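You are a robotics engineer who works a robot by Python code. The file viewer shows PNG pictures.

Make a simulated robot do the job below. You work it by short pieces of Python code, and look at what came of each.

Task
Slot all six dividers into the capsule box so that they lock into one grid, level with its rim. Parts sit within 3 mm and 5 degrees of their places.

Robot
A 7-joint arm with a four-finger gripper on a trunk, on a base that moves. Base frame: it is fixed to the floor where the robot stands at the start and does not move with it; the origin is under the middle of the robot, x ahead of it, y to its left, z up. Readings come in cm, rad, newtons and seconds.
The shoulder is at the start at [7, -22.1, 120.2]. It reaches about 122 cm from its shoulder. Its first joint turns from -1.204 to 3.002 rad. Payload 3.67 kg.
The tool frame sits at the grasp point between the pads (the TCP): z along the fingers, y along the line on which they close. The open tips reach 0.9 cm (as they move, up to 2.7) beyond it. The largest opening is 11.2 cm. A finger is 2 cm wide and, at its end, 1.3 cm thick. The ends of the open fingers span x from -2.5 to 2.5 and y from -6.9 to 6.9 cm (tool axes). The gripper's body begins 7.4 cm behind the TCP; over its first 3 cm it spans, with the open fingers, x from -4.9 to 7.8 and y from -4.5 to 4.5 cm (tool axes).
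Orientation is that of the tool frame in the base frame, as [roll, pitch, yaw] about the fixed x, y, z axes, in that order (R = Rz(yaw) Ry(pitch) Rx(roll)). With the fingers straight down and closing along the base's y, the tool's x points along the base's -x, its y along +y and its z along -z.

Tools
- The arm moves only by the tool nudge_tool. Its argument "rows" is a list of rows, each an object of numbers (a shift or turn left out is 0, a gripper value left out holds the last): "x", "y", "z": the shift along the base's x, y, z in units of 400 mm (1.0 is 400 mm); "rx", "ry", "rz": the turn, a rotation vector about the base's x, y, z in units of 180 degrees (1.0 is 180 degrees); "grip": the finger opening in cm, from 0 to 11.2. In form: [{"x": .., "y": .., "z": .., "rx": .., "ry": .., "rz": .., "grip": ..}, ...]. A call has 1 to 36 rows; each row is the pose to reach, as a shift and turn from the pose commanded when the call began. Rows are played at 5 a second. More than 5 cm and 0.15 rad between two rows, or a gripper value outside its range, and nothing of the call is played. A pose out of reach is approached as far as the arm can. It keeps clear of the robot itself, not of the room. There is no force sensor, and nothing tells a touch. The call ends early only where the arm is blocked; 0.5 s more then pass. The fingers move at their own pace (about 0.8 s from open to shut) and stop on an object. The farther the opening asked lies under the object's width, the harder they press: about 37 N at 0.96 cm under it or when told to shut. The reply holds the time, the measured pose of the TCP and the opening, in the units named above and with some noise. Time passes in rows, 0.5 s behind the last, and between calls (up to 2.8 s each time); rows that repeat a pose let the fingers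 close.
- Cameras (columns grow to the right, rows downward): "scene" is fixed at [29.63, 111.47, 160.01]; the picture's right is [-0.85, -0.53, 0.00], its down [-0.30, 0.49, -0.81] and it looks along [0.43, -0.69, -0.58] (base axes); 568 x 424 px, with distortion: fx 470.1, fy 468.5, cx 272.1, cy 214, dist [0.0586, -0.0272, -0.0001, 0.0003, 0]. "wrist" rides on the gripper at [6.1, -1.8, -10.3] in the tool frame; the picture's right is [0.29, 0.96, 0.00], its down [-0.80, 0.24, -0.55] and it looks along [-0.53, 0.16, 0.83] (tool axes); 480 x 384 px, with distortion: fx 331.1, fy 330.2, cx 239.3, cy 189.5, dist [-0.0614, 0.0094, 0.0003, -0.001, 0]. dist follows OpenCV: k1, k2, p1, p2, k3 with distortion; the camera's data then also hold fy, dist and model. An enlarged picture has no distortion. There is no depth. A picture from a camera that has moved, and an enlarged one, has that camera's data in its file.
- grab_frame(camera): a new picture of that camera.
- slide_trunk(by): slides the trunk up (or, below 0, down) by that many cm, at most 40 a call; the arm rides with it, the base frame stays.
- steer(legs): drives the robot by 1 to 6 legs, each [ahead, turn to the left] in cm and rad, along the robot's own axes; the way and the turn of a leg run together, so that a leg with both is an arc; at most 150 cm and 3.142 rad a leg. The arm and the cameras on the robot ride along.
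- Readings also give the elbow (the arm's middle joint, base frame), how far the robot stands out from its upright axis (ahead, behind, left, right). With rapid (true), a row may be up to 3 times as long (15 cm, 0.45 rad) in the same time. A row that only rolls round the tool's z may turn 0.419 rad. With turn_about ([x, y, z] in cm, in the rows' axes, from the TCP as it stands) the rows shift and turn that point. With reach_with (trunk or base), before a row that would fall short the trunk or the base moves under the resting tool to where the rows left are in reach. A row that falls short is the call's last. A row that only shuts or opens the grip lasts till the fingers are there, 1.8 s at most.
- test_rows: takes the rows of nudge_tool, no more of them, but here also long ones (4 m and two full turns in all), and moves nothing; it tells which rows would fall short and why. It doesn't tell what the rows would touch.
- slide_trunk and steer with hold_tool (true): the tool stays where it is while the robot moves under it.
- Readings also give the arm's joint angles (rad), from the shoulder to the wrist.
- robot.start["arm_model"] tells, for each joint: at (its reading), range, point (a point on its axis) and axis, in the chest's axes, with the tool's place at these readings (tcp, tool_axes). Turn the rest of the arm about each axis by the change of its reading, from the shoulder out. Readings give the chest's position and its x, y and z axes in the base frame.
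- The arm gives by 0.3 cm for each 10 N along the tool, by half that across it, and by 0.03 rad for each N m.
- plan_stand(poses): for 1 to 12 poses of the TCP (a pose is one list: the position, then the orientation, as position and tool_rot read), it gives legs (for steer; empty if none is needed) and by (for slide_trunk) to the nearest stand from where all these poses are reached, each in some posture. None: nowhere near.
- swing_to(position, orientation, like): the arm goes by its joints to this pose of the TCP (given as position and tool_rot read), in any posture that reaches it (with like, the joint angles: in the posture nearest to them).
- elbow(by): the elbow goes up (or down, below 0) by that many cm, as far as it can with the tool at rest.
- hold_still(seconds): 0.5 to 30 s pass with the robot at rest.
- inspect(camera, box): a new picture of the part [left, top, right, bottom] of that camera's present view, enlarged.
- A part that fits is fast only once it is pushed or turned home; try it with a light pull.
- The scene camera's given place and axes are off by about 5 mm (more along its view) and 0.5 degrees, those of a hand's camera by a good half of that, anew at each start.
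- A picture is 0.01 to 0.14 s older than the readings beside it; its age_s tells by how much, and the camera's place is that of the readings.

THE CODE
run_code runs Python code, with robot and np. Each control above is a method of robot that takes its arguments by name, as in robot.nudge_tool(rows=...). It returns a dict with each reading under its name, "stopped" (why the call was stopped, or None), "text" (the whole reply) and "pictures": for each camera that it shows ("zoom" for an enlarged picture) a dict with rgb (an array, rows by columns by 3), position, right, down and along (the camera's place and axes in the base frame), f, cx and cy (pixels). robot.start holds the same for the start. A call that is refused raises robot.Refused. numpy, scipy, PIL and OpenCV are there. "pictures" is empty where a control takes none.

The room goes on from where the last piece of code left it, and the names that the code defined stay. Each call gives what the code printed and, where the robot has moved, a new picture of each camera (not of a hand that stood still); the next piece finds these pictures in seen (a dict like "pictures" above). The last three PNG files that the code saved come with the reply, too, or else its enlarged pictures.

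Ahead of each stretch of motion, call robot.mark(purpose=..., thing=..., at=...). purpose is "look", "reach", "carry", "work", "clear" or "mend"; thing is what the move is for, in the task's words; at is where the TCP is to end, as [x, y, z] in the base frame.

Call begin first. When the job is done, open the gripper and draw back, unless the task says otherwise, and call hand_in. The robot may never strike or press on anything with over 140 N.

Request:
begin()

```text
The code runs in /workdir/runs/start0.
time_s: 0.0
position: [32.5, 29.65, 114.8]
tool_rot: [-3.14, -0.001, -3.141]
gripper_width: 11.21
joint angles: [2.08, -0.094, 1.616, 2.002, 2.035, 1.36, -1.082]
elbow: [51.87, -13.49, 145.46]
trunk travel left (down, up): [-65.0, 19.0]
robot x, y, heading: [0.03, 0.08, -0.005]
stands out: [61.5, 28.0, 37.5, 30.0]
chest position: [-0.02, -0.03, 120.18]
chest axes: [[1.0, 0.0, -0.0002], [0.0, 1.0, 0.0001], [0.0002, -0.0001, 1.0]]
at 0 s; pictures: scene, wrist
```

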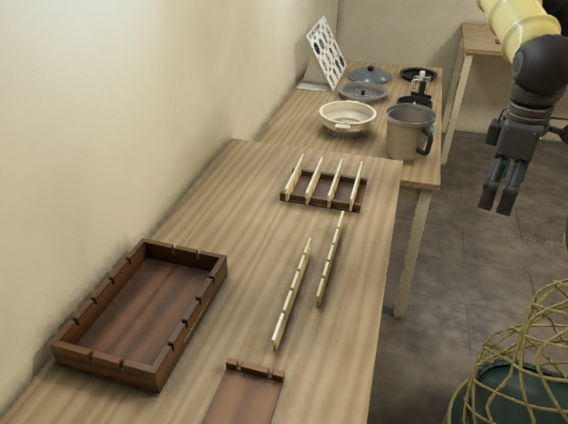

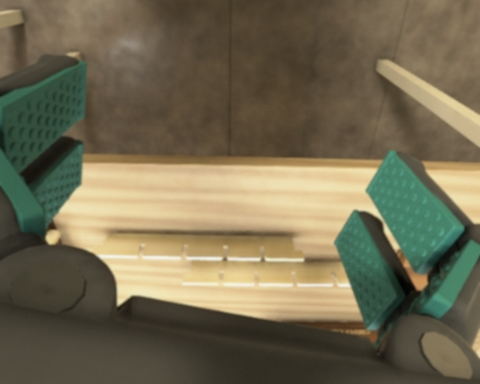

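```python
import numpy as np, cv2, json
from PIL import Image
s=robot.start
for k,v in s.items():
    if k not in('pictures',): print(k,':',v if k!='text' else '')
for c,p in s['pictures'].items():
    print(c,{k:(v if k!='rgb' else v.shape) for k,v in p.items()})
def save(p,name,scale=1):
    im=Image.fromarray(p['rgb'])
    if scale!=1: im=im.resize((int(im.width*scale),int(im.height*scale)),Image.LANCZOS)
    im.save(name)
Z={}
for n,b in dict(box=[40,225,240,405],long=[245,200,385,360],rack=[265,135,385,225]).items():
    r=robot.inspect(camera='scene',box=b)
    Z[n]=r['pictures']['zoom']
    print(n,{k:(v if k!='rgb' else v.shape) for k,v in Z[n].items()})
    save(Z[n],n+'.png')
```

```text
stopped : None
text : 
time_s : 0.0
position : [32.5, 29.65, 114.8]
tool_rot : [-3.14, -0.001, -3.141]
gripper_width : 11.21
joint angles : [2.08, -0.094, 1.616, 2.002, 2.035, 1.36, -1.082]
elbow : [51.87, -13.49, 145.46]
trunk travel left (down, up) : [-65.0, 19.0]
robot x, y, heading : [0.03, 0.08, -0.005]
stands out : [61.5, 28.0, 37.5, 30.0]
chest position : [-0.02, -0.03, 120.18]
chest axes : [[1.0, 0.0, -0.0002], [0.0, 1.0, 0.0001], [0.0002, -0.0001, 1.0]]
arm_model : {'at': [2.08096, -0.09495, 1.616, 2.00242, 2.0354, 1.35961, -1.08176], 'range': [[-1.15192, 2.96706], [-0.40143, 2.56563], [-2.56563, 2.56563], [0.03491, 2.51327], [-2.86234, 2.86234], [-2.00713, 2.00713], [-3.00197, 3.00197]], 'point': [[6.98, -13.61, 0.01], [6.98, -22.14, 0.01], [20.53, -20.66, 7.6], [51.77, -13.58, 25.27], [47.45, 1.52, 23.66], [32.49, 29.71, 16.81], [32.49, 29.71, 11.31]], 'axis': [[0.0, -1.0, 0.0001], [0.4885, 0.0, -0.8726], [0.8686, 0.0947, 0.4863], [-0.4843, -0.0449, 0.8738], [-0.4585, 0.8636, -0.2097], [-0.8832, -0.469, -0.0007], [0.0007, 0.0003, -1.0]], 'slides': [False, False, False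, False, False, False, False], 'tcp': [32.5, 29.72, -5.34], 'tool_axes': [[-1.0, 0.0008, -0.0007], [0.0008, 1.0, 0.0003], [0.0007, 0.0003, -1.0]]}
scene {'position': array([ 29.63, 111.47, 160.01]), 'right': array([-0.8507, -0.5256,  0.    ]), 'down': array([-0.305 ,  0.4938, -0.8143]), 'along': array([ 0.428 , -0.6928, -0.5804]), 'f': 470.1, 'cx': 272.1, 'cy': 214.0, 'fy': 468.5, 'dist': array([ 0.0586, -0.0272, -0.0001,  0.0003,  0.    ]), 'model': 'radial', 'age_s': 0.118, 'rgb': (424, 568, 3)}
wrist {'position': array([ 26.27,  27.97, 124.96]), 'right': array([-0.2864,  0.9581,  0.0014]), 'down': array([0.7971, 0.2375, 0.5551]), 'along': array([ 0.5316,  0.1601, -0.8318]), 'f': 331.1, 'cx': 239.3, 'cy': 189.5, 'fy': 330.2, 'dist': array([-0.0614,  0.0094,  0.0003, -0.001 ,  0.    ]), 'model': 'radial', 'age_s': 0.114, 'rgb': (384, 480, 3)}
box {'position': array([ 29.63, 111.47, 160.01]), 'right': array([-0.8507, -0.5256,  0.    ]), 'down': array([-0.305 ,  0.4938, -0.8143]), 'along': array([ 0.428 , -0.6928, -0.5804]), 'f': 1106.1, 'cx': 591.1, 'cy': -25.9, 'age_s': 0.118, 'rgb': (421, 568, 3)}
long {'position': array([ 29.63, 111.47, 160.01]), 'right': array([-0.8507, -0.5256,  0.    ]), 'down': array([-0.305 ,  0.4938, -0.8143]), 'along': array([ 0.428 , -0.6928, -0.5804]), 'f': 1239.5, 'cx': 171.3, 'cy': 37.0, 'age_s': 0.118, 'rgb': (421, 568, 3)}
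rack {'position': array([ 29.63, 111.47, 160.01]), 'right': array([-0.8507, -0.5256,  0.    ]), 'down': array([-0.305 ,  0.4938, -0.8143]), 'along': array([ 0.428 , -0.6928, -0.5804]), 'f': 2197.0, 'cx': 37.6, 'cy': 369.6, 'age_s': 0.118, 'rgb': (421, 568, 3)}
at 0 s; pictures: box.png, long.png, rack.png
```

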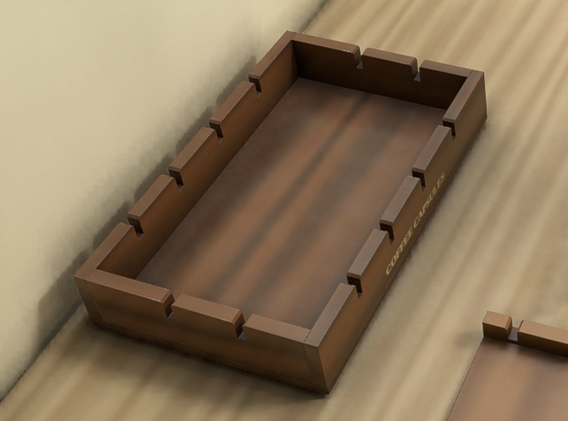

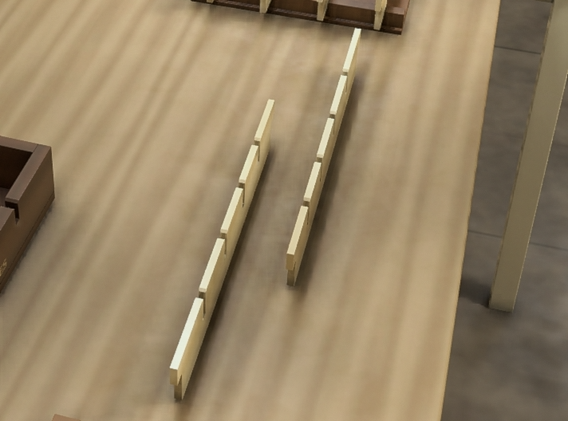

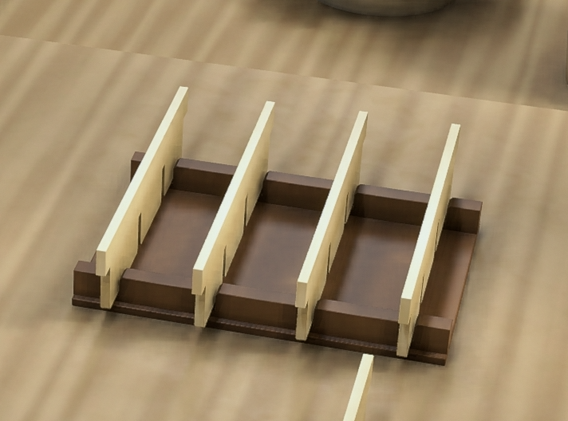

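```python
def insp(name,b,cam='scene',scale=1):
    r=robot.inspect(camera=cam,box=b)
    Z[name]=r['pictures']['zoom']; save(Z[name],name+'.png',scale); return Z[name]
insp('a',[255,300,345,367],scale=1.6);insp('b',[280,205,370,272],scale=1.6);insp('c',[195,345,300,423],scale=1.6)
```

```text
at 0 s; pictures: a.png, b.png, c.png
```

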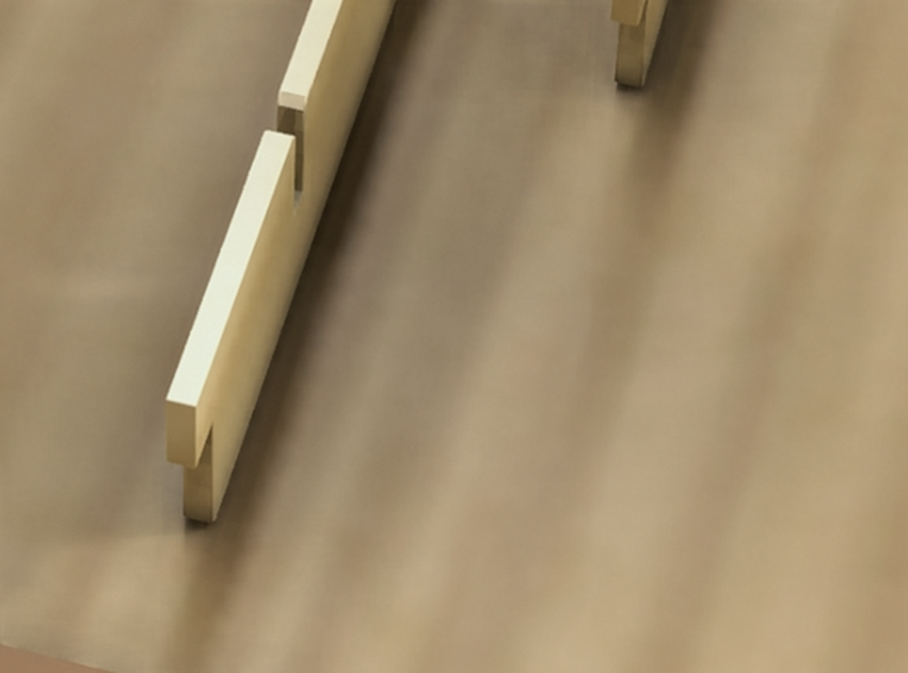

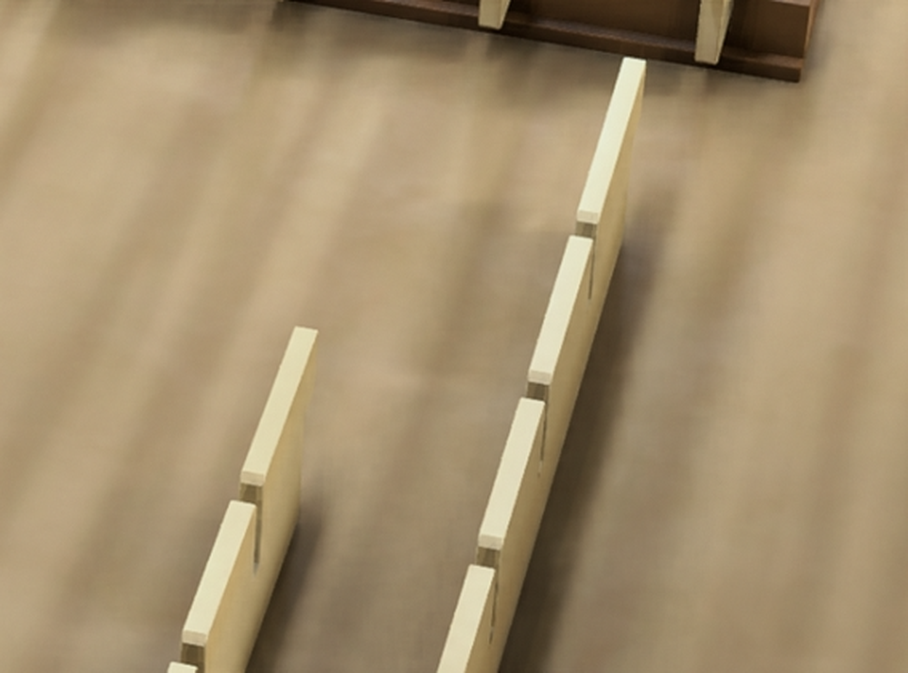

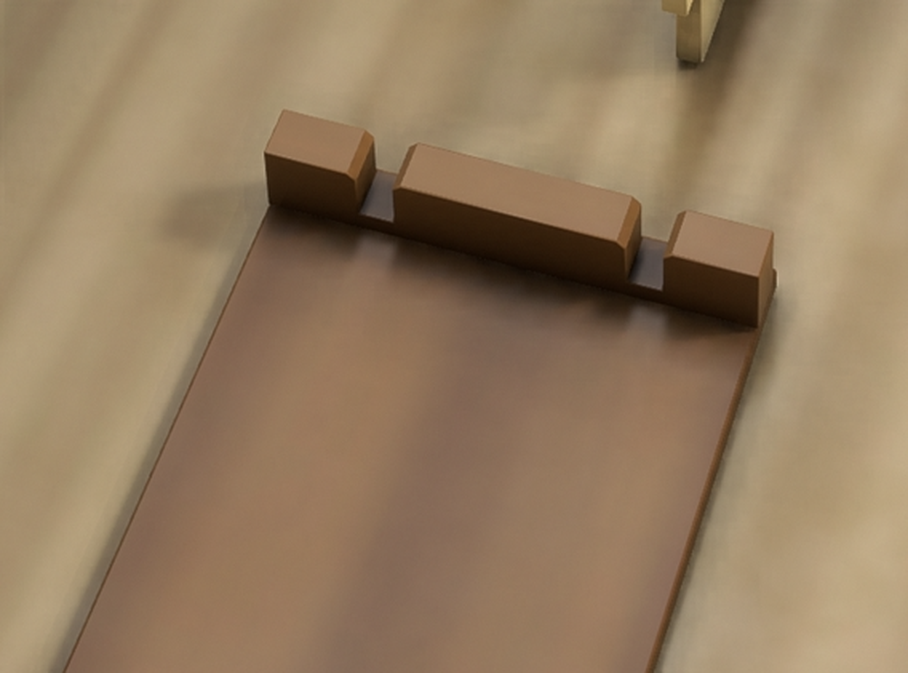

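```python
insp('w1',[80,190,240,318],'wrist',scale=1.8);insp('w2',[220,190,380,318],'wrist',scale=1.8)
save(s['pictures']['scene'],'sc.png',2)
```

```text
at 0 s; pictures: w1.png, w2.png, sc.png
```

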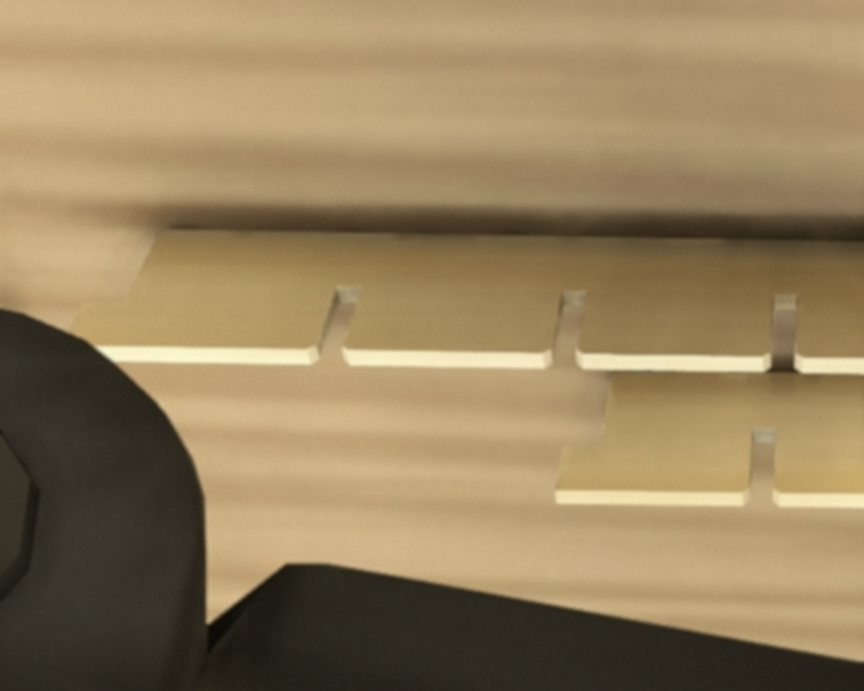

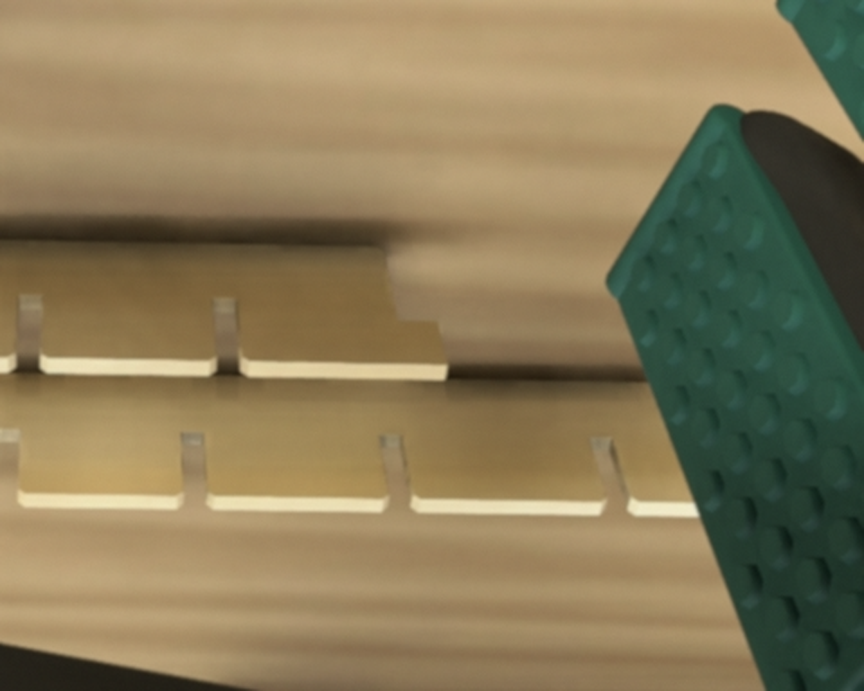

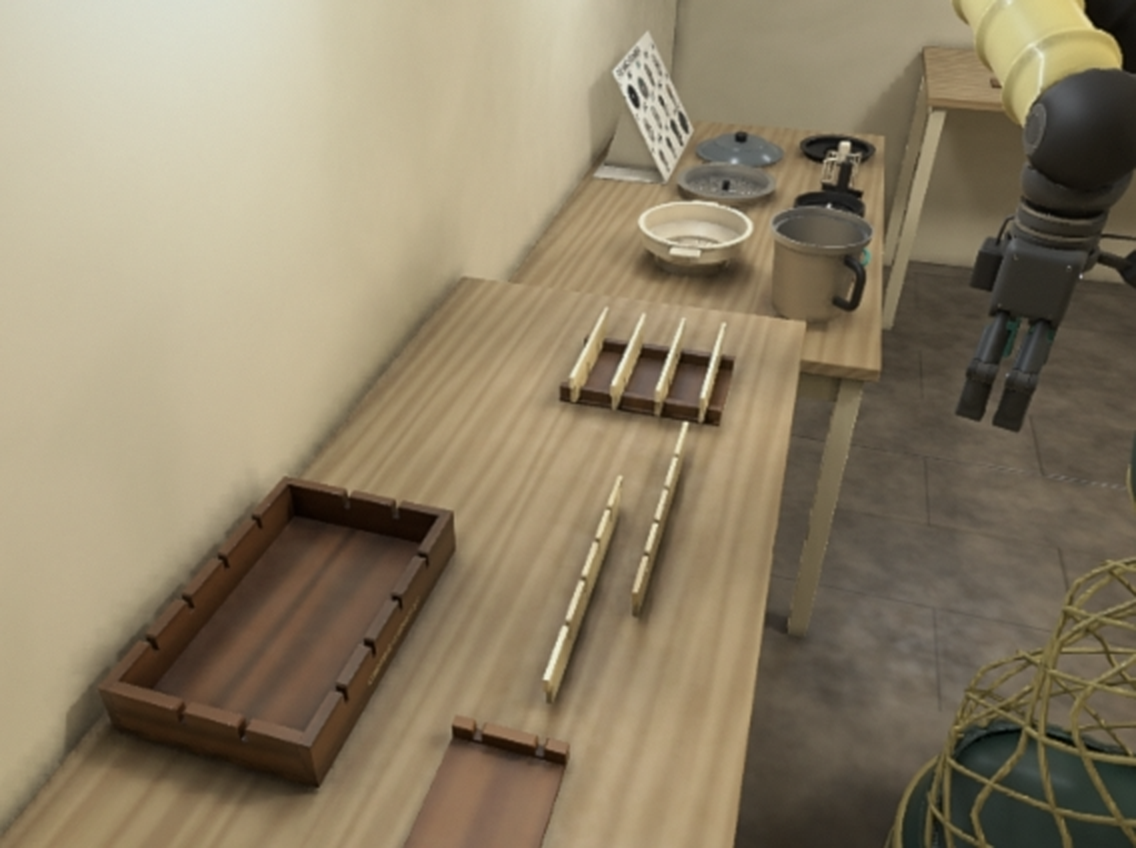

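```python
def ray(p,u,v):
    f=p['f'];fy=p.get('fy',f)
    if 'dist' in p and p['dist'] is not None:
        K=np.array([[f,0,p['cx']],[0,fy,p['cy']],[0,0,1]])
        x,y=cv2.undistortPoints(np.array([[[u,v]]],float),K,np.array(p['dist'],float))[0,0]
    else: x=(u-p['cx'])/f;y=(v-p['cy'])/fy
    d=x*np.array(p['right'])+y*np.array(p['down'])+np.array(p['along'])
    return np.array(p['position'],float),d/np.linalg.norm(d)
def proj(p,X):
    X=np.atleast_2d(X)-np.array(p['position'])
    z=X@p['along'];x=X@p['right']/z;y=X@p['down']/z
    if 'dist' in p and p['dist'] is not None:
        k1,k2,p1,p2,k3=p['dist'];r2=x*x+y*y;k=1+k1*r2+k2*r2*r2+k3*r2**3
        x,y=x*k+2*p1*x*y+p2*(r2+2*x*x),y*k+p1*(r2+2*y*y)+2*p2*x*y
    return np.stack([p['f']*x+p['cx'],p.get('fy',p['f'])*y+p['cy']],1)
def onz(p,u,v,z):
    o,d=ray(p,u,v);return o+d*(z-o[2])/d[2]
def tri(*rs):
    A=sum(np.eye(3)-np.outer(d,d) for o,d in rs);b=sum((np.eye(3)-np.outer(d,d))@o for o,d in rs)
    X=np.linalg.solve(A,b);return X,[float(np.linalg.norm(np.cross(X-o,d))) for o,d in rs]
def us(u,v,k): return (u+.5)/k-.5,(v+.5)/k-.5
np.set_printoptions(precision=3,suppress=True,linewidth=160)
insp('d',[280,250,370,317],scale=1.6)
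insp('e',[40,300,135,371],scale=1.6)
insp('f',[95,330,190,401],scale=1.6)
```

```text
at 0 s; pictures: d.png, e.png, f.png
```

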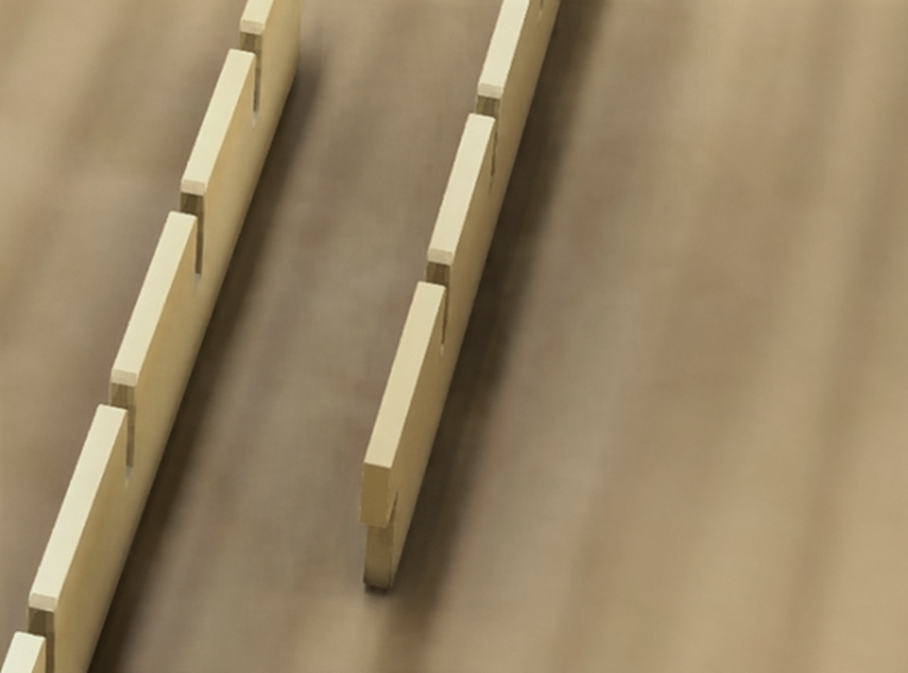

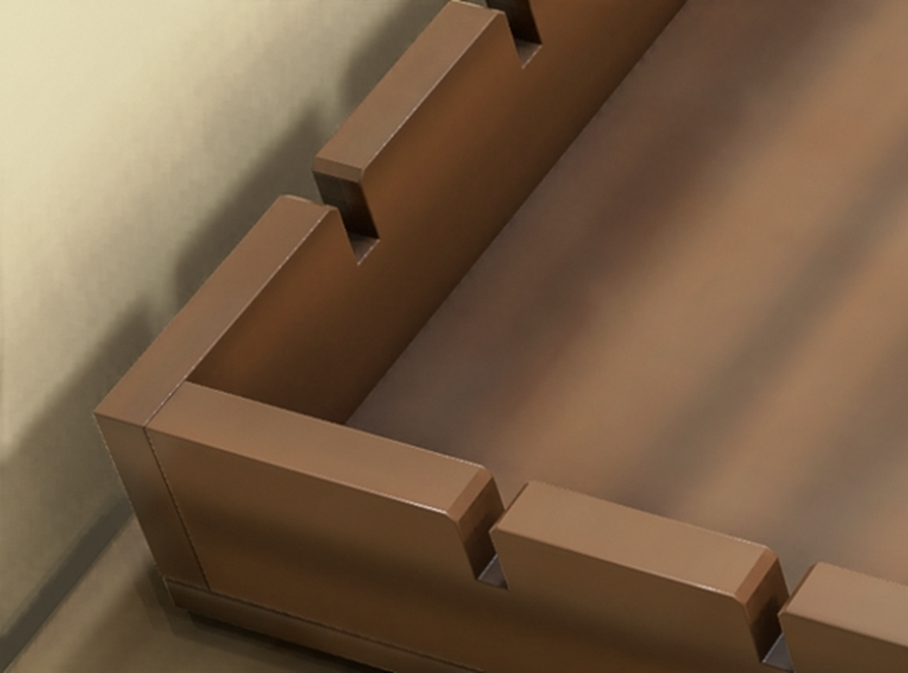

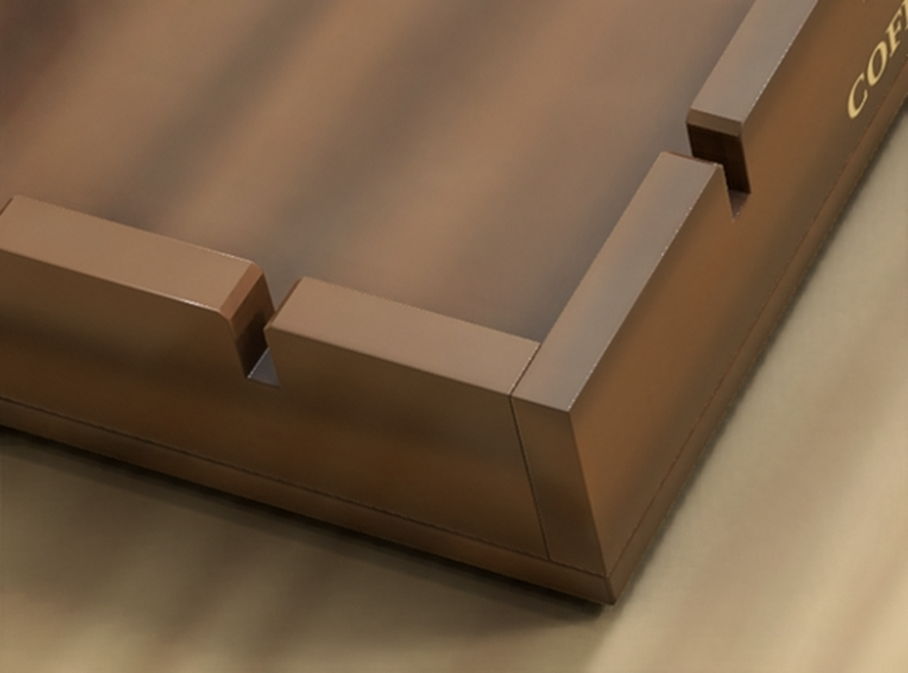

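```python
def R(n,u,v,k): return ray(Z[n],*us(u,v,k))
print('A +y top near',tri(R('d',391,466,1.6),R('w2',447,364,1.8)))
print('A +y top far',tri(R('d',364,463,1.6),R('w2',447,379,1.8)))
print('A +y bottom near',tri(R('d',391,588,1.6),R('w2',385,247,1.8)))
print('A +y ear bottom near',tri(R('d',387,527,1.6),R('w2',439,321,1.8)))
print('B -y top near',tri(R('b',318,330,1.6),R('w1',556,491,1.8)))
print('B -y top far',tri(R('b',296,327,1.6),R('w1',556,503,1.8)))
insp('g',[115,225,210,296],scale=1.6)
insp('h',[160,235,255,306],scale=1.6)
insp('i',[150,280,245,351],scale=1.6)
```

```text
A +y top near (array([57.854, 47.543, 89.796]), [0.012969052092745254, 0.012969052092722082])
A +y top far (array([58.371, 47.764, 89.814]), [0.026265054983481955, 0.026265054983523554])
A +y bottom near (array([58.095, 46.443, 85.039]), [0.014365256719702419, 0.014365256719687693])
A +y ear bottom near (array([57.823, 47.588, 88.092]), [0.025298002287775356, 0.025298002287752135])
B -y top near (array([68.21 , 31.145, 89.851]), [0.016669161983501646, 0.016669161983504394])
B -y top far (array([68.751, 31.257, 89.815]), [0.03538925205277926, 0.03538925205277616])
at 0 s; pictures: g.png, h.png, i.png
```

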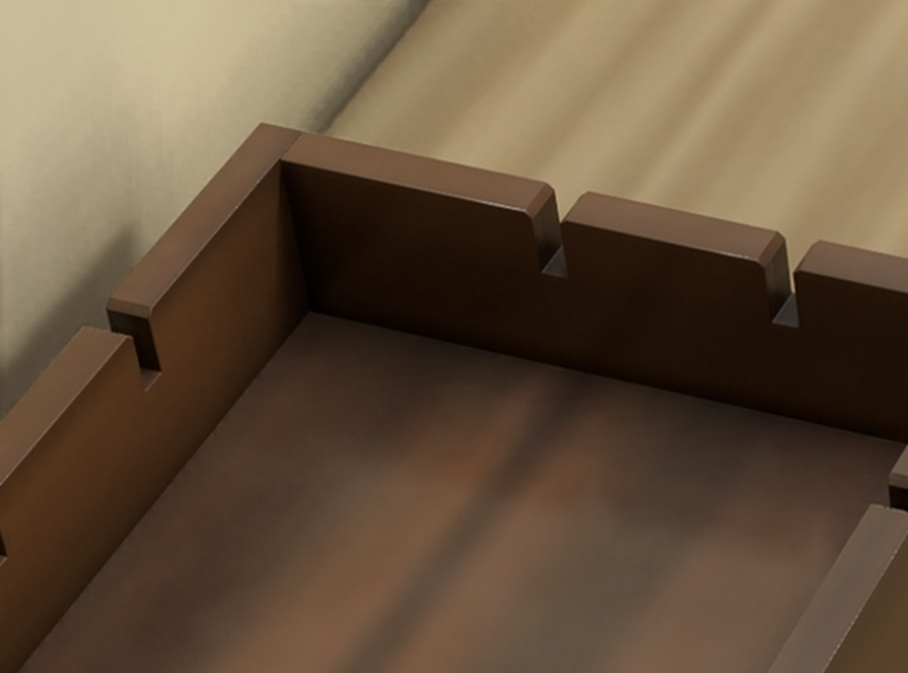

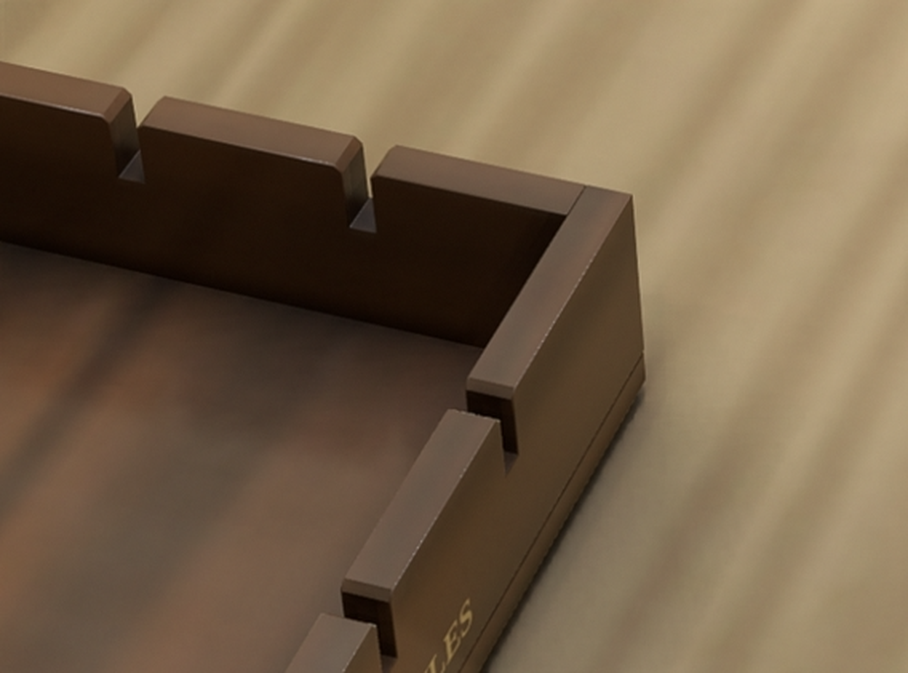

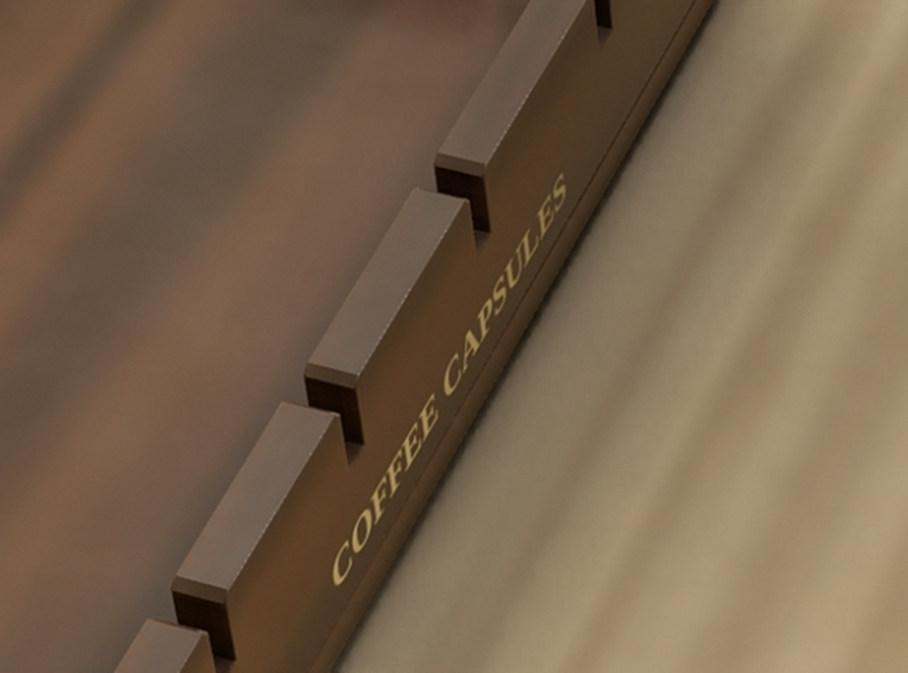

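```python
def O(n,u,v,k,z): return onz(Z[n],*us(u,v,k),z)
zt=89.82
print('A -y top',O('b',645,61,1.6,zt),O('b',623,58,1.6,zt))
print('B +y top',O('a',195,405,1.6,zt),O('a',167,401,1.6,zt))
print('A slots (top corners -y side)',[O('b',*q,1.6,zt) for q in [(588,212),(540,370),(491,535)]],O('d',440,250,1.6,zt))
print('A slots (top corners +y side)',[O('b',*q,1.6,zt) for q in [(580,238),(532,400),(482,568)]],O('d',432,285,1.6,zt))
# box
b0=O('f',612,603,1.6,85.0);print('box bottom corner',b0)
o,d=R('f',569,410,1.6);t=((b0[:2]-o[:2])@d[:2])/(d[:2]@d[:2]);print('top',o+t*d)
b1=O('h',645,384,1.6,85.0);print('box bottom corner',b1)
o,d=R('h',632,195,1.6);t=((b1[:2]-o[:2])@d[:2])/(d[:2]@d[:2]);print('top',o+t*d)
zb=90.5
for n,u,v in [('f',569,410),('h',632,195),('g',262,123),('e',95,413),('f',540,343),('h',566,215),('g',281,160),('e',187,381)]: print(n,O(n,u,v,1.6,zb))
insp('j',[275,145,345,215],scale=1.6)
insp('k',[315,150,385,220],scale=1.6)
```

```text
A -y top [66.251 16.761 89.82 ] [66.792 16.937 89.82 ]
B +y top [59.712 62.004 89.82 ] [60.2   62.197 89.82 ]
A slots (top corners -y side) [array([64.724, 23.453, 89.82 ]), array([63.027, 29.717, 89.82 ]), array([61.384, 35.689, 89.82 ])] [59.885 41.243 89.82 ]
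A slots (top corners +y side) [array([64.436, 24.524, 89.82 ]), array([62.699, 30.831, 89.82 ]), array([61.057, 36.812, 89.82 ])] [59.538 42.316 89.82 ]
box bottom corner [73.03  79.391 85.   ]
top [73.011 79.366 90.845]
box bottom corner [80.767 48.281 85.   ]
top [80.748 48.266 91.069]
f [73.228 79.206 90.5  ]
h [81.17  47.744 90.5  ]
g [101.906  53.004  90.5  ]
e [93.939 84.496 90.5  ]
f [74.687 78.412 90.5  ]
h [82.073 49.159 90.5  ]
g [100.447  53.839  90.5  ]
e [93.074 83.049 90.5  ]
at 0 s; pictures: j.png, k.png
```

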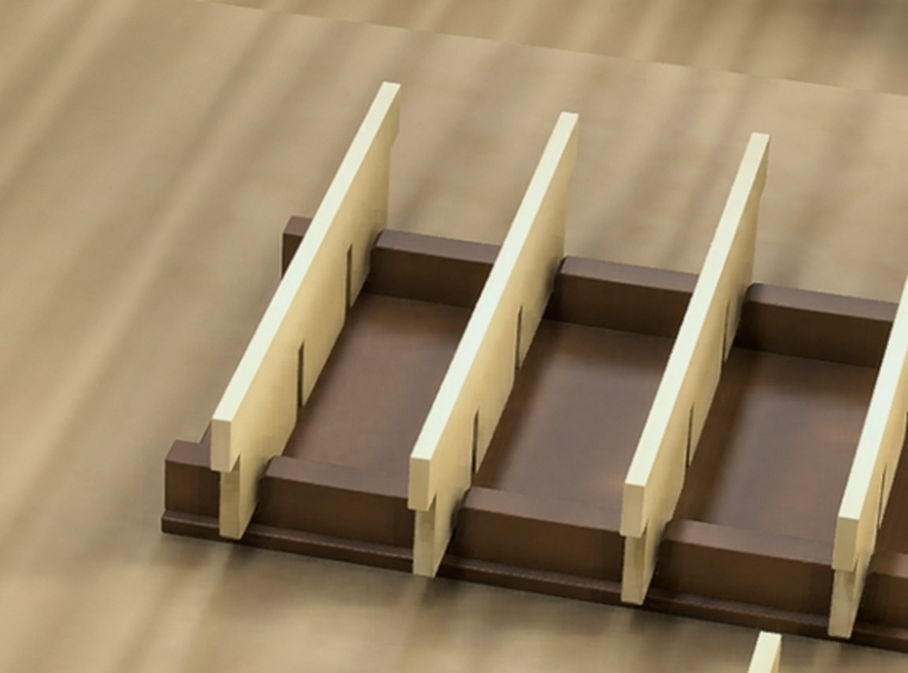

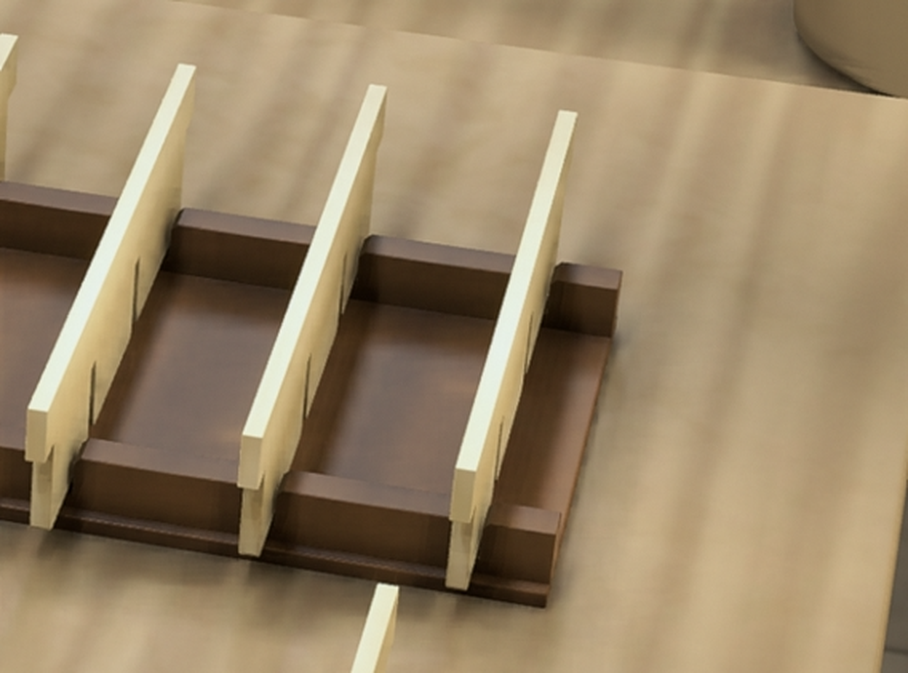

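```python
zb=90.9
c0=O('f',569,410,1.6,zb);c1=O('h',632,195,1.6,zb);c2=O('g',262,123,1.6,zb);c3=O('e',95,413,1.6,zb)
print(c0,c1,c2,c3,[np.linalg.norm(a-b) for a,b in[(c0,c1),(c1,c2),(c2,c3),(c3,c0)]])
ea=(c0-c1)/np.linalg.norm(c0-c1);eb=np.array([ea[1],-ea[0],0]);print(ea,eb,np.degrees(np.arctan2(-ea[0],ea[1])))
def L(X): return np.array([(X-c1)@ea,(X-c1)@eb])
print([L(c) for c in (c0,c1,c2,c3)])
print('near wall outer top chamfer starts')
for n,u,v in [('h',514,387),('h',497,418),('h',390,589),('h',373,624),('i',486,165),('i',466,199),('i',358,376),('i',337,413),('i',227,589),('i',204,630),('f',741,122),('f',720,165)]: print(n,L(O(n,u,v,1.6,zb)))
print('far wall inner top')
for n,u,v in [('g',149,306),('g',129,337),('e',501,12),('e',362,168),('e',332,207)]: print(n,L(O(n,u,v,1.6,zb)))
print('-y wall inner top')
for n,u,v in [('g',526,211),('g',567,220),('g',759,260),('g',799,270),('h',336,167),('h',376,176)]: print(n,L(O(n,u,v,1.6,zb)))
print('+y wall outer top')
for n,u,v in [('e',447,513),('e',496,527),('e',735,596),('e',783,611),('f',220,311),('f',270,325)]: print(n,L(O(n,u,v,1.6,zb)))
print('A')
A0=O('b',634,59.5,1.6,zt);A1=O('d',377.5,464.5,1.6,zt);e=(A1-A0)/np.linalg.norm(A1-A0);print(A0,A1,np.linalg.norm(A1-A0))
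print([round((O(n,u,v,1.6,zt)-A0)@e,2) for n,u,v in [('b',588,212),('b',580,238),('b',540,370),('b',532,400),('b',491,535),('b',482,568),('d',440,250),('d',432,285)]])
B0=O('b',307,328.5,1.6,zt);B1=O('a',181,403,1.6,zt);e=(B1-B0)/np.linalg.norm(B1-B0);print(B0,B1,np.linalg.norm(B1-B0))
print([round((O(n,u,v,1.6,zt)-B0)@e,2) for n,u,v in [('b',254,473),('b',243,502),('d',194,182),('d',183,213),('d',125,372),('d',113,406),('d',43,596),('d',30,634)]])
zs=90.3
for n,a,b in [('j',(391,83),(222,421)),('j',(569,113),(421,459)),('j',(760,134),(634,485)),('k',(568,112),(466,470))]:
    p=O(n,*a,1.6,zs);q=O(n,*b,1.6,zs);print(p,q,np.linalg.norm(p-q),np.degrees(np.arctan2(p[0]-q[0],q[1]-p[1])))
insp('l',[280,160,325,207],scale=1.6)
insp('m',[320,165,365,212],scale=1.6)
```

```text
[72.977 79.392 90.9  ] [80.873 48.111 90.9  ] [101.49   53.341  90.9  ] [93.569 84.651 90.9  ] [np.float64(32.26194717326963), np.float64(21.269949965287676), np.float64(32.29695727905641), np.float64(21.25327933373637)]
[-0.245  0.97   0.   ] [0.97  0.245 0.   ] 14.16788531513201
[array([32.262,  0.   ]), array([0., 0.]), array([ 0.024, 21.27 ]), array([32.321, 21.253])]
near wall outer top chamfer starts
h [6.977 0.037]
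h [ 8.023 -0.002]
h [13.586  0.068]
h [14.634 -0.017]
i [13.609  0.003]
i [14.646 -0.009]
i [19.797  0.006]
i [20.809 -0.021]
i [25.452  0.043]
i [26.465  0.009]
f [25.487  0.045]
f [26.527 -0.047]
far wall inner top
g [ 7.003 20.233]
g [ 8.121 20.087]
e [20.878 20.088]
e [25.475 20.2  ]
e [26.542 20.136]
-y wall inner top
g [ 1.138 13.377]
g [ 1.147 12.268]
g [1.113 7.185]
g [1.162 6.115]
h [1.182 7.152]
h [1.197 6.098]
+y wall outer top
e [32.29  13.386]
e [32.287 12.318]
e [32.288  7.19 ]
e [32.31   6.165]
f [32.294  7.182]
f [32.286  6.136]
A
[66.522 16.849 89.82 ] [58.087 47.682 89.82 ] 31.965905294087925
[np.float64(6.84), np.float64(7.95), np.float64(13.33), np.float64(14.5), np.float64(19.53), np.float64(20.7), np.float64(25.28), np.float64(26.41)]
[68.461 31.216 89.82 ] [59.956 62.1   89.82 ] 32.0343925820813
[np.float64(5.58), np.float64(6.65), np.float64(11.32), np.float64(12.36), np.float64(17.48), np.float64(18.52), np.float64(24.06), np.float64(25.1)]
[89.843 -4.517 90.3  ] [84.176 16.009 90.3  ] 21.29455699199274 15.435802602944271
[84.015 -5.739 90.3  ] [78.351 14.775 90.3  ] 21.28199756334659 15.433970912496324
[78.214 -7.69  90.3  ] [72.609 12.811 90.3  ] 21.25332517032706 15.291095322590882
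[72.38  -9.294 90.3  ] [66.777 11.189 90.3  ] 21.235706795068158 15.30062399305164
at 0 s; pictures: l.png, m.png
```

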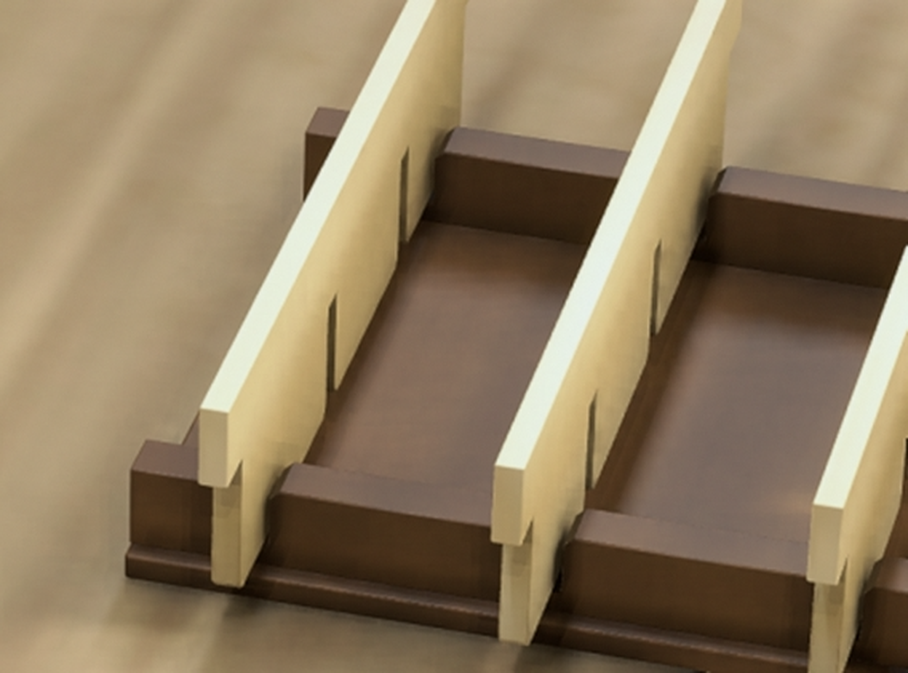

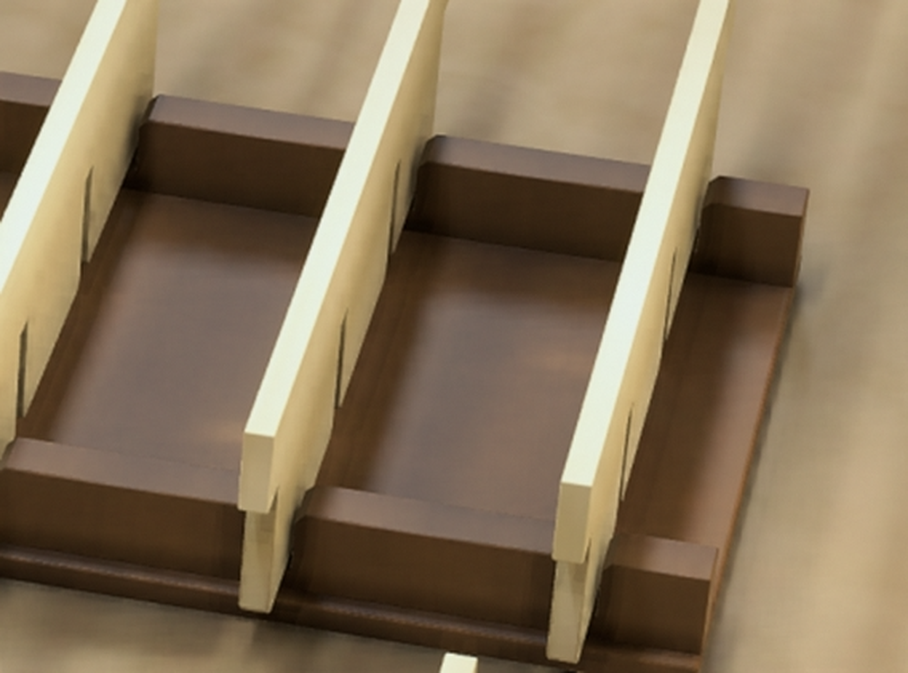

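```python
zs=90.3
SD=[]
for (n,a,b),(m,pts) in zip([('j',(391,83),(222,421)),('j',(569,113),(421,459)),('j',(760,134),(634,485)),('k',(568,112),(466,470))],
    [('l',[(333,297),(406,148)]),('l',[(593,393),(658,242)]),('m',[(343,313),(398,161)]),('m',[(630,405),(673,250)])]):
    p=O(n,*a,1.6,zs);q=O(n,*b,1.6,zs);e=(q-p)/np.linalg.norm(q-p);nn=np.array([-e[1],e[0],0])
    SD.append((p,q))
    out=[]
    for u,v in pts:
        o,d=R(m,u,v,1.6);t=((p+0.3*nn-o)@nn)/(d@nn);X=o+t*d;out.append(((X-p)@e,X[2]))
    print((p+q)/2,np.array(out).ravel())
print(robot.start['arm_model'])
```

```text
[87.009  5.746 90.3  ] [12.906 88.029  6.541 87.997]
[81.183  4.518 90.3  ] [14.855 88.161  8.5   88.017]
[75.412  2.561 90.3  ] [12.966 88.082  6.477 87.905]
[69.578  0.947 90.3  ] [15.133 88.333  9.14  88.352]
{'at': [2.08096, -0.09495, 1.616, 2.00242, 2.0354, 1.35961, -1.08176], 'range': [[-1.15192, 2.96706], [-0.40143, 2.56563], [-2.56563, 2.56563], [0.03491, 2.51327], [-2.86234, 2.86234], [-2.00713, 2.00713], [-3.00197, 3.00197]], 'point': [[6.98, -13.61, 0.01], [6.98, -22.14, 0.01], [20.53, -20.66, 7.6], [51.77, -13.58, 25.27], [47.45, 1.52, 23.66], [32.49, 29.71, 16.81], [32.49, 29.71, 11.31]], 'axis': [[0.0, -1.0, 0.0001], [0.4885, 0.0, -0.8726], [0.8686, 0.0947, 0.4863], [-0.4843, -0.0449, 0.8738], [-0.4585, 0.8636, -0.2097], [-0.8832, -0.469, -0.0007], [0.0007, 0.0003, -1.0]], 'slides': [False, False, False, False, False, False, False], 'tcp': [32.5, 29.72, -5.34], 'tool_axes': [[-1.0, 0.0008, -0.0007], [0.0008, 1.0, 0.0003], [0.0007, 0.0003, -1.0]]}
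at 0 s; pictures: none, as the robot has not moved
```

```python
sc=s['pictures']['scene']
for u,v in [(402.5,161),(367,423),(232,139)]: print('table',onz(sc,u,v,85))
for u,v in [(0,417),(140,250),(230,141)]: print('wall?',onz(sc,u,v,85))
print('leg',onz(sc,398,317,0))
for z in (0,20,40,60,80,100): print(z,onz(sc,520,400,z),onz(sc,560,282,z),onz(sc,447,420,z))
print(proj(sc,[[26.27,27.97,124.96],[0,0,0],[0,0,30],[0,0,120],[7,-22,120],[28,0,20],[0,30,20]]))
insp('n',[410,260,568,423],scale=1.6)
insp('o',[440,60,568,230],scale=1.6)
w=s['pictures']['wrist']
for u,v in [(384,66),(75,55),(20,14)]: print('wrist floor',onz(w,u,v,0))
for u,v in [(90,160),(380,163)]: print('wrist table',onz(w,u,v,85))
```

```text
table [ 64.558 -25.639  85.   ]
table [39.531 65.156 85.   ]
table [121.112  -9.626  85.   ]
wall? [92.883 96.421 85.   ]
wall? [104.635  52.182  85.   ]
wall? [120.797  -7.985  85.   ]
leg [ 58.139 -41.474   0.   ]
0 [  6.373 -26.228   0.   ] [   0.502 -104.115    0.   ] [26.992 -3.72   0.   ]
20 [ 9.28  -9.016 20.   ] [  4.143 -77.168  20.   ] [27.322 10.678 20.   ]
40 [12.187  8.195 40.   ] [  7.784 -50.222  40.   ] [27.652 25.076 40.   ]
60 [15.094 25.406 60.   ] [ 11.424 -23.276  60.   ] [27.981 39.474 60.   ]
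80 [18.001 42.617 80.   ] [15.065  3.671 80.   ] [28.311 53.872 80.   ]
100 [ 20.908  59.828 100.   ] [ 18.706  30.617 100.   ] [ 28.641  68.269 100.   ]
[[563.98  141.4  ]
 [528.625 471.053]
 [560.3   419.1  ]
 [735.248 140.019]
 [680.427  93.716]
 [453.451 393.138]
 [535.3   533.175]]
wrist floor [38.12  87.549  0.   ]
wrist floor [ 66.697 -22.021   0.   ]
wrist floor [ 57.725 -41.351   0.   ]
wrist table [52.986 14.459 85.   ]
wrist table [41.933 53.196 85.   ]
at 0 s; pictures: n.png, o.png
```

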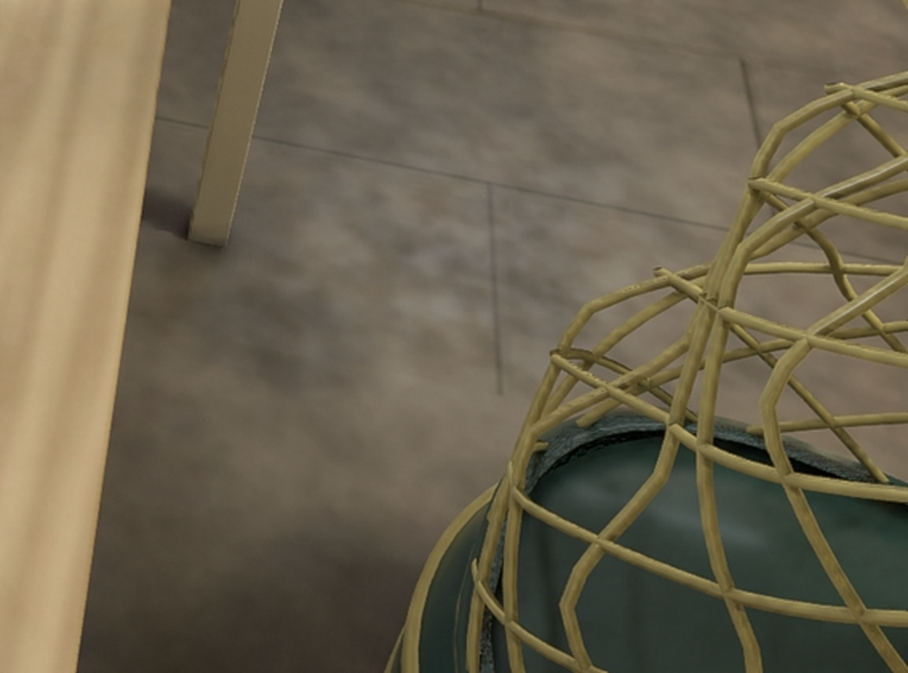

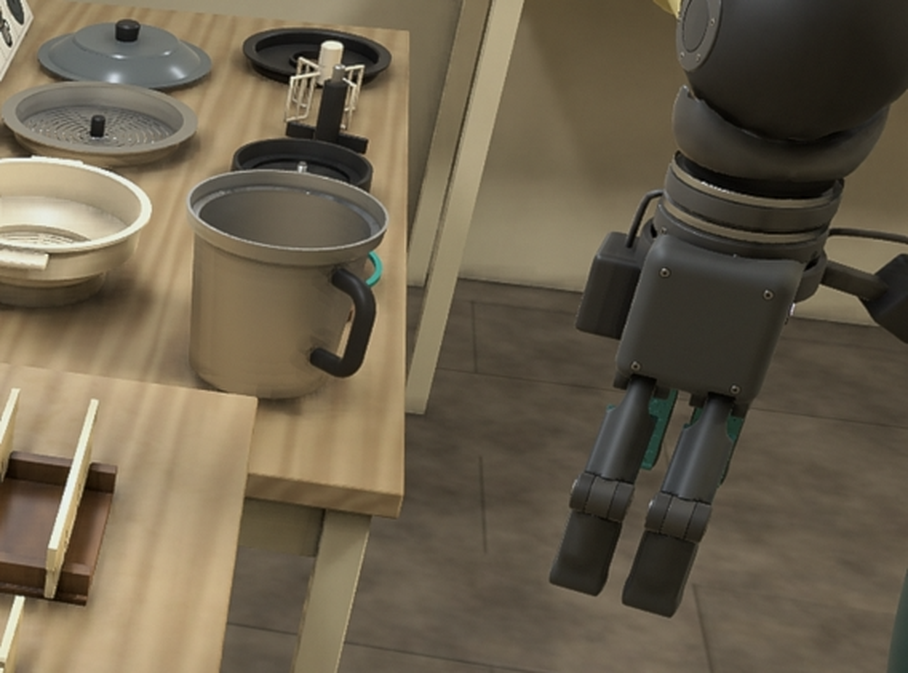

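```python
from scipy.spatial.transform import Rotation as Rot
from scipy.optimize import least_squares
def P(x,y,z,yaw): return [float(x),float(y),float(z),np.pi,0,float((np.radians(yaw)+np.pi)%(2*np.pi)-np.pi)]
def B(a,b): return (c1+a*ea+b*eb)[:2]
poses=[P(62.3,32.3,91,105),P(64.2,46.6,91,285),P(*B(16.1,12.84),92,104),P(*B(16.1,6.65),92,104),
 P(87,5.7,91,285),P(81.2,4.5,91,105),P(75.4,2.6,91,285),P(69.6,.9,91,105),P(*B(7.5,9.75),92,194),P(*B(26,9.75),92,194),P(*B(26,9.75),102,194),P(*B(16.1,12.84),102,104)]
r=robot.plan_stand(poses=poses);print(r)
am=s['arm_model'];q0=np.array(am['at']);PT=np.array(am['point']);AX=np.array(am['axis']);AX/=np.linalg.norm(AX,axis=1)[:,None];RG=np.array(am['range'])
def fk(q):
    Rm=np.eye(3);t=np.zeros(3);pts=[]
    for i in range(7):
        pts.append(Rm@PT[i]+t)
        Ri=Rot.from_rotvec(AX[i]*(q[i]-q0[i])).as_matrix()
        t=t+Rm@(PT[i]-Ri@PT[i]);Rm=Rm@Ri
    return Rm@np.array(am['tcp'])+t,Rm@np.array(am['tool_axes']).T,np.array(pts)
def Rz(a): return Rot.from_rotvec([0,0,a]).as_matrix()
def Ry_(yaw): return Rot.from_euler('xyz',[np.pi,0,np.radians(yaw)]).as_matrix()
def ik(pos,Rm,base,qi,zc=120.18):
    Rb=Rz(base[2]);p=Rb.T@(np.array(pos)-[base[0],base[1],zc]);Rt=Rb.T@Rm
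    def f(q):
        a,b,_=fk(q);return np.r_[a-p,30*Rot.from_matrix(b@Rt.T).as_rotvec(),0.05*(q-qi)]
    r=least_squares(f,np.clip(qi,RG[:,0]+1e-3,RG[:,1]-1e-3),bounds=(RG[:,0],RG[:,1]))
    return r.x,np.linalg.norm(r.fun[:6]),Rb@fk(r.x)[2][3]+[base[0],base[1],zc]
```

```text
{'stopped': None, 'text': 'legs: [[0.0, 1.19], [40.39, 0.0], [0.0, -0.929]]\nby: 0.0', 'legs': [[0.0, 1.19], [40.39, 0.0], [0.0, -0.929]], 'by': 0.0, 'pictures': {}}
at 0 s; pictures: scene, wrist
```

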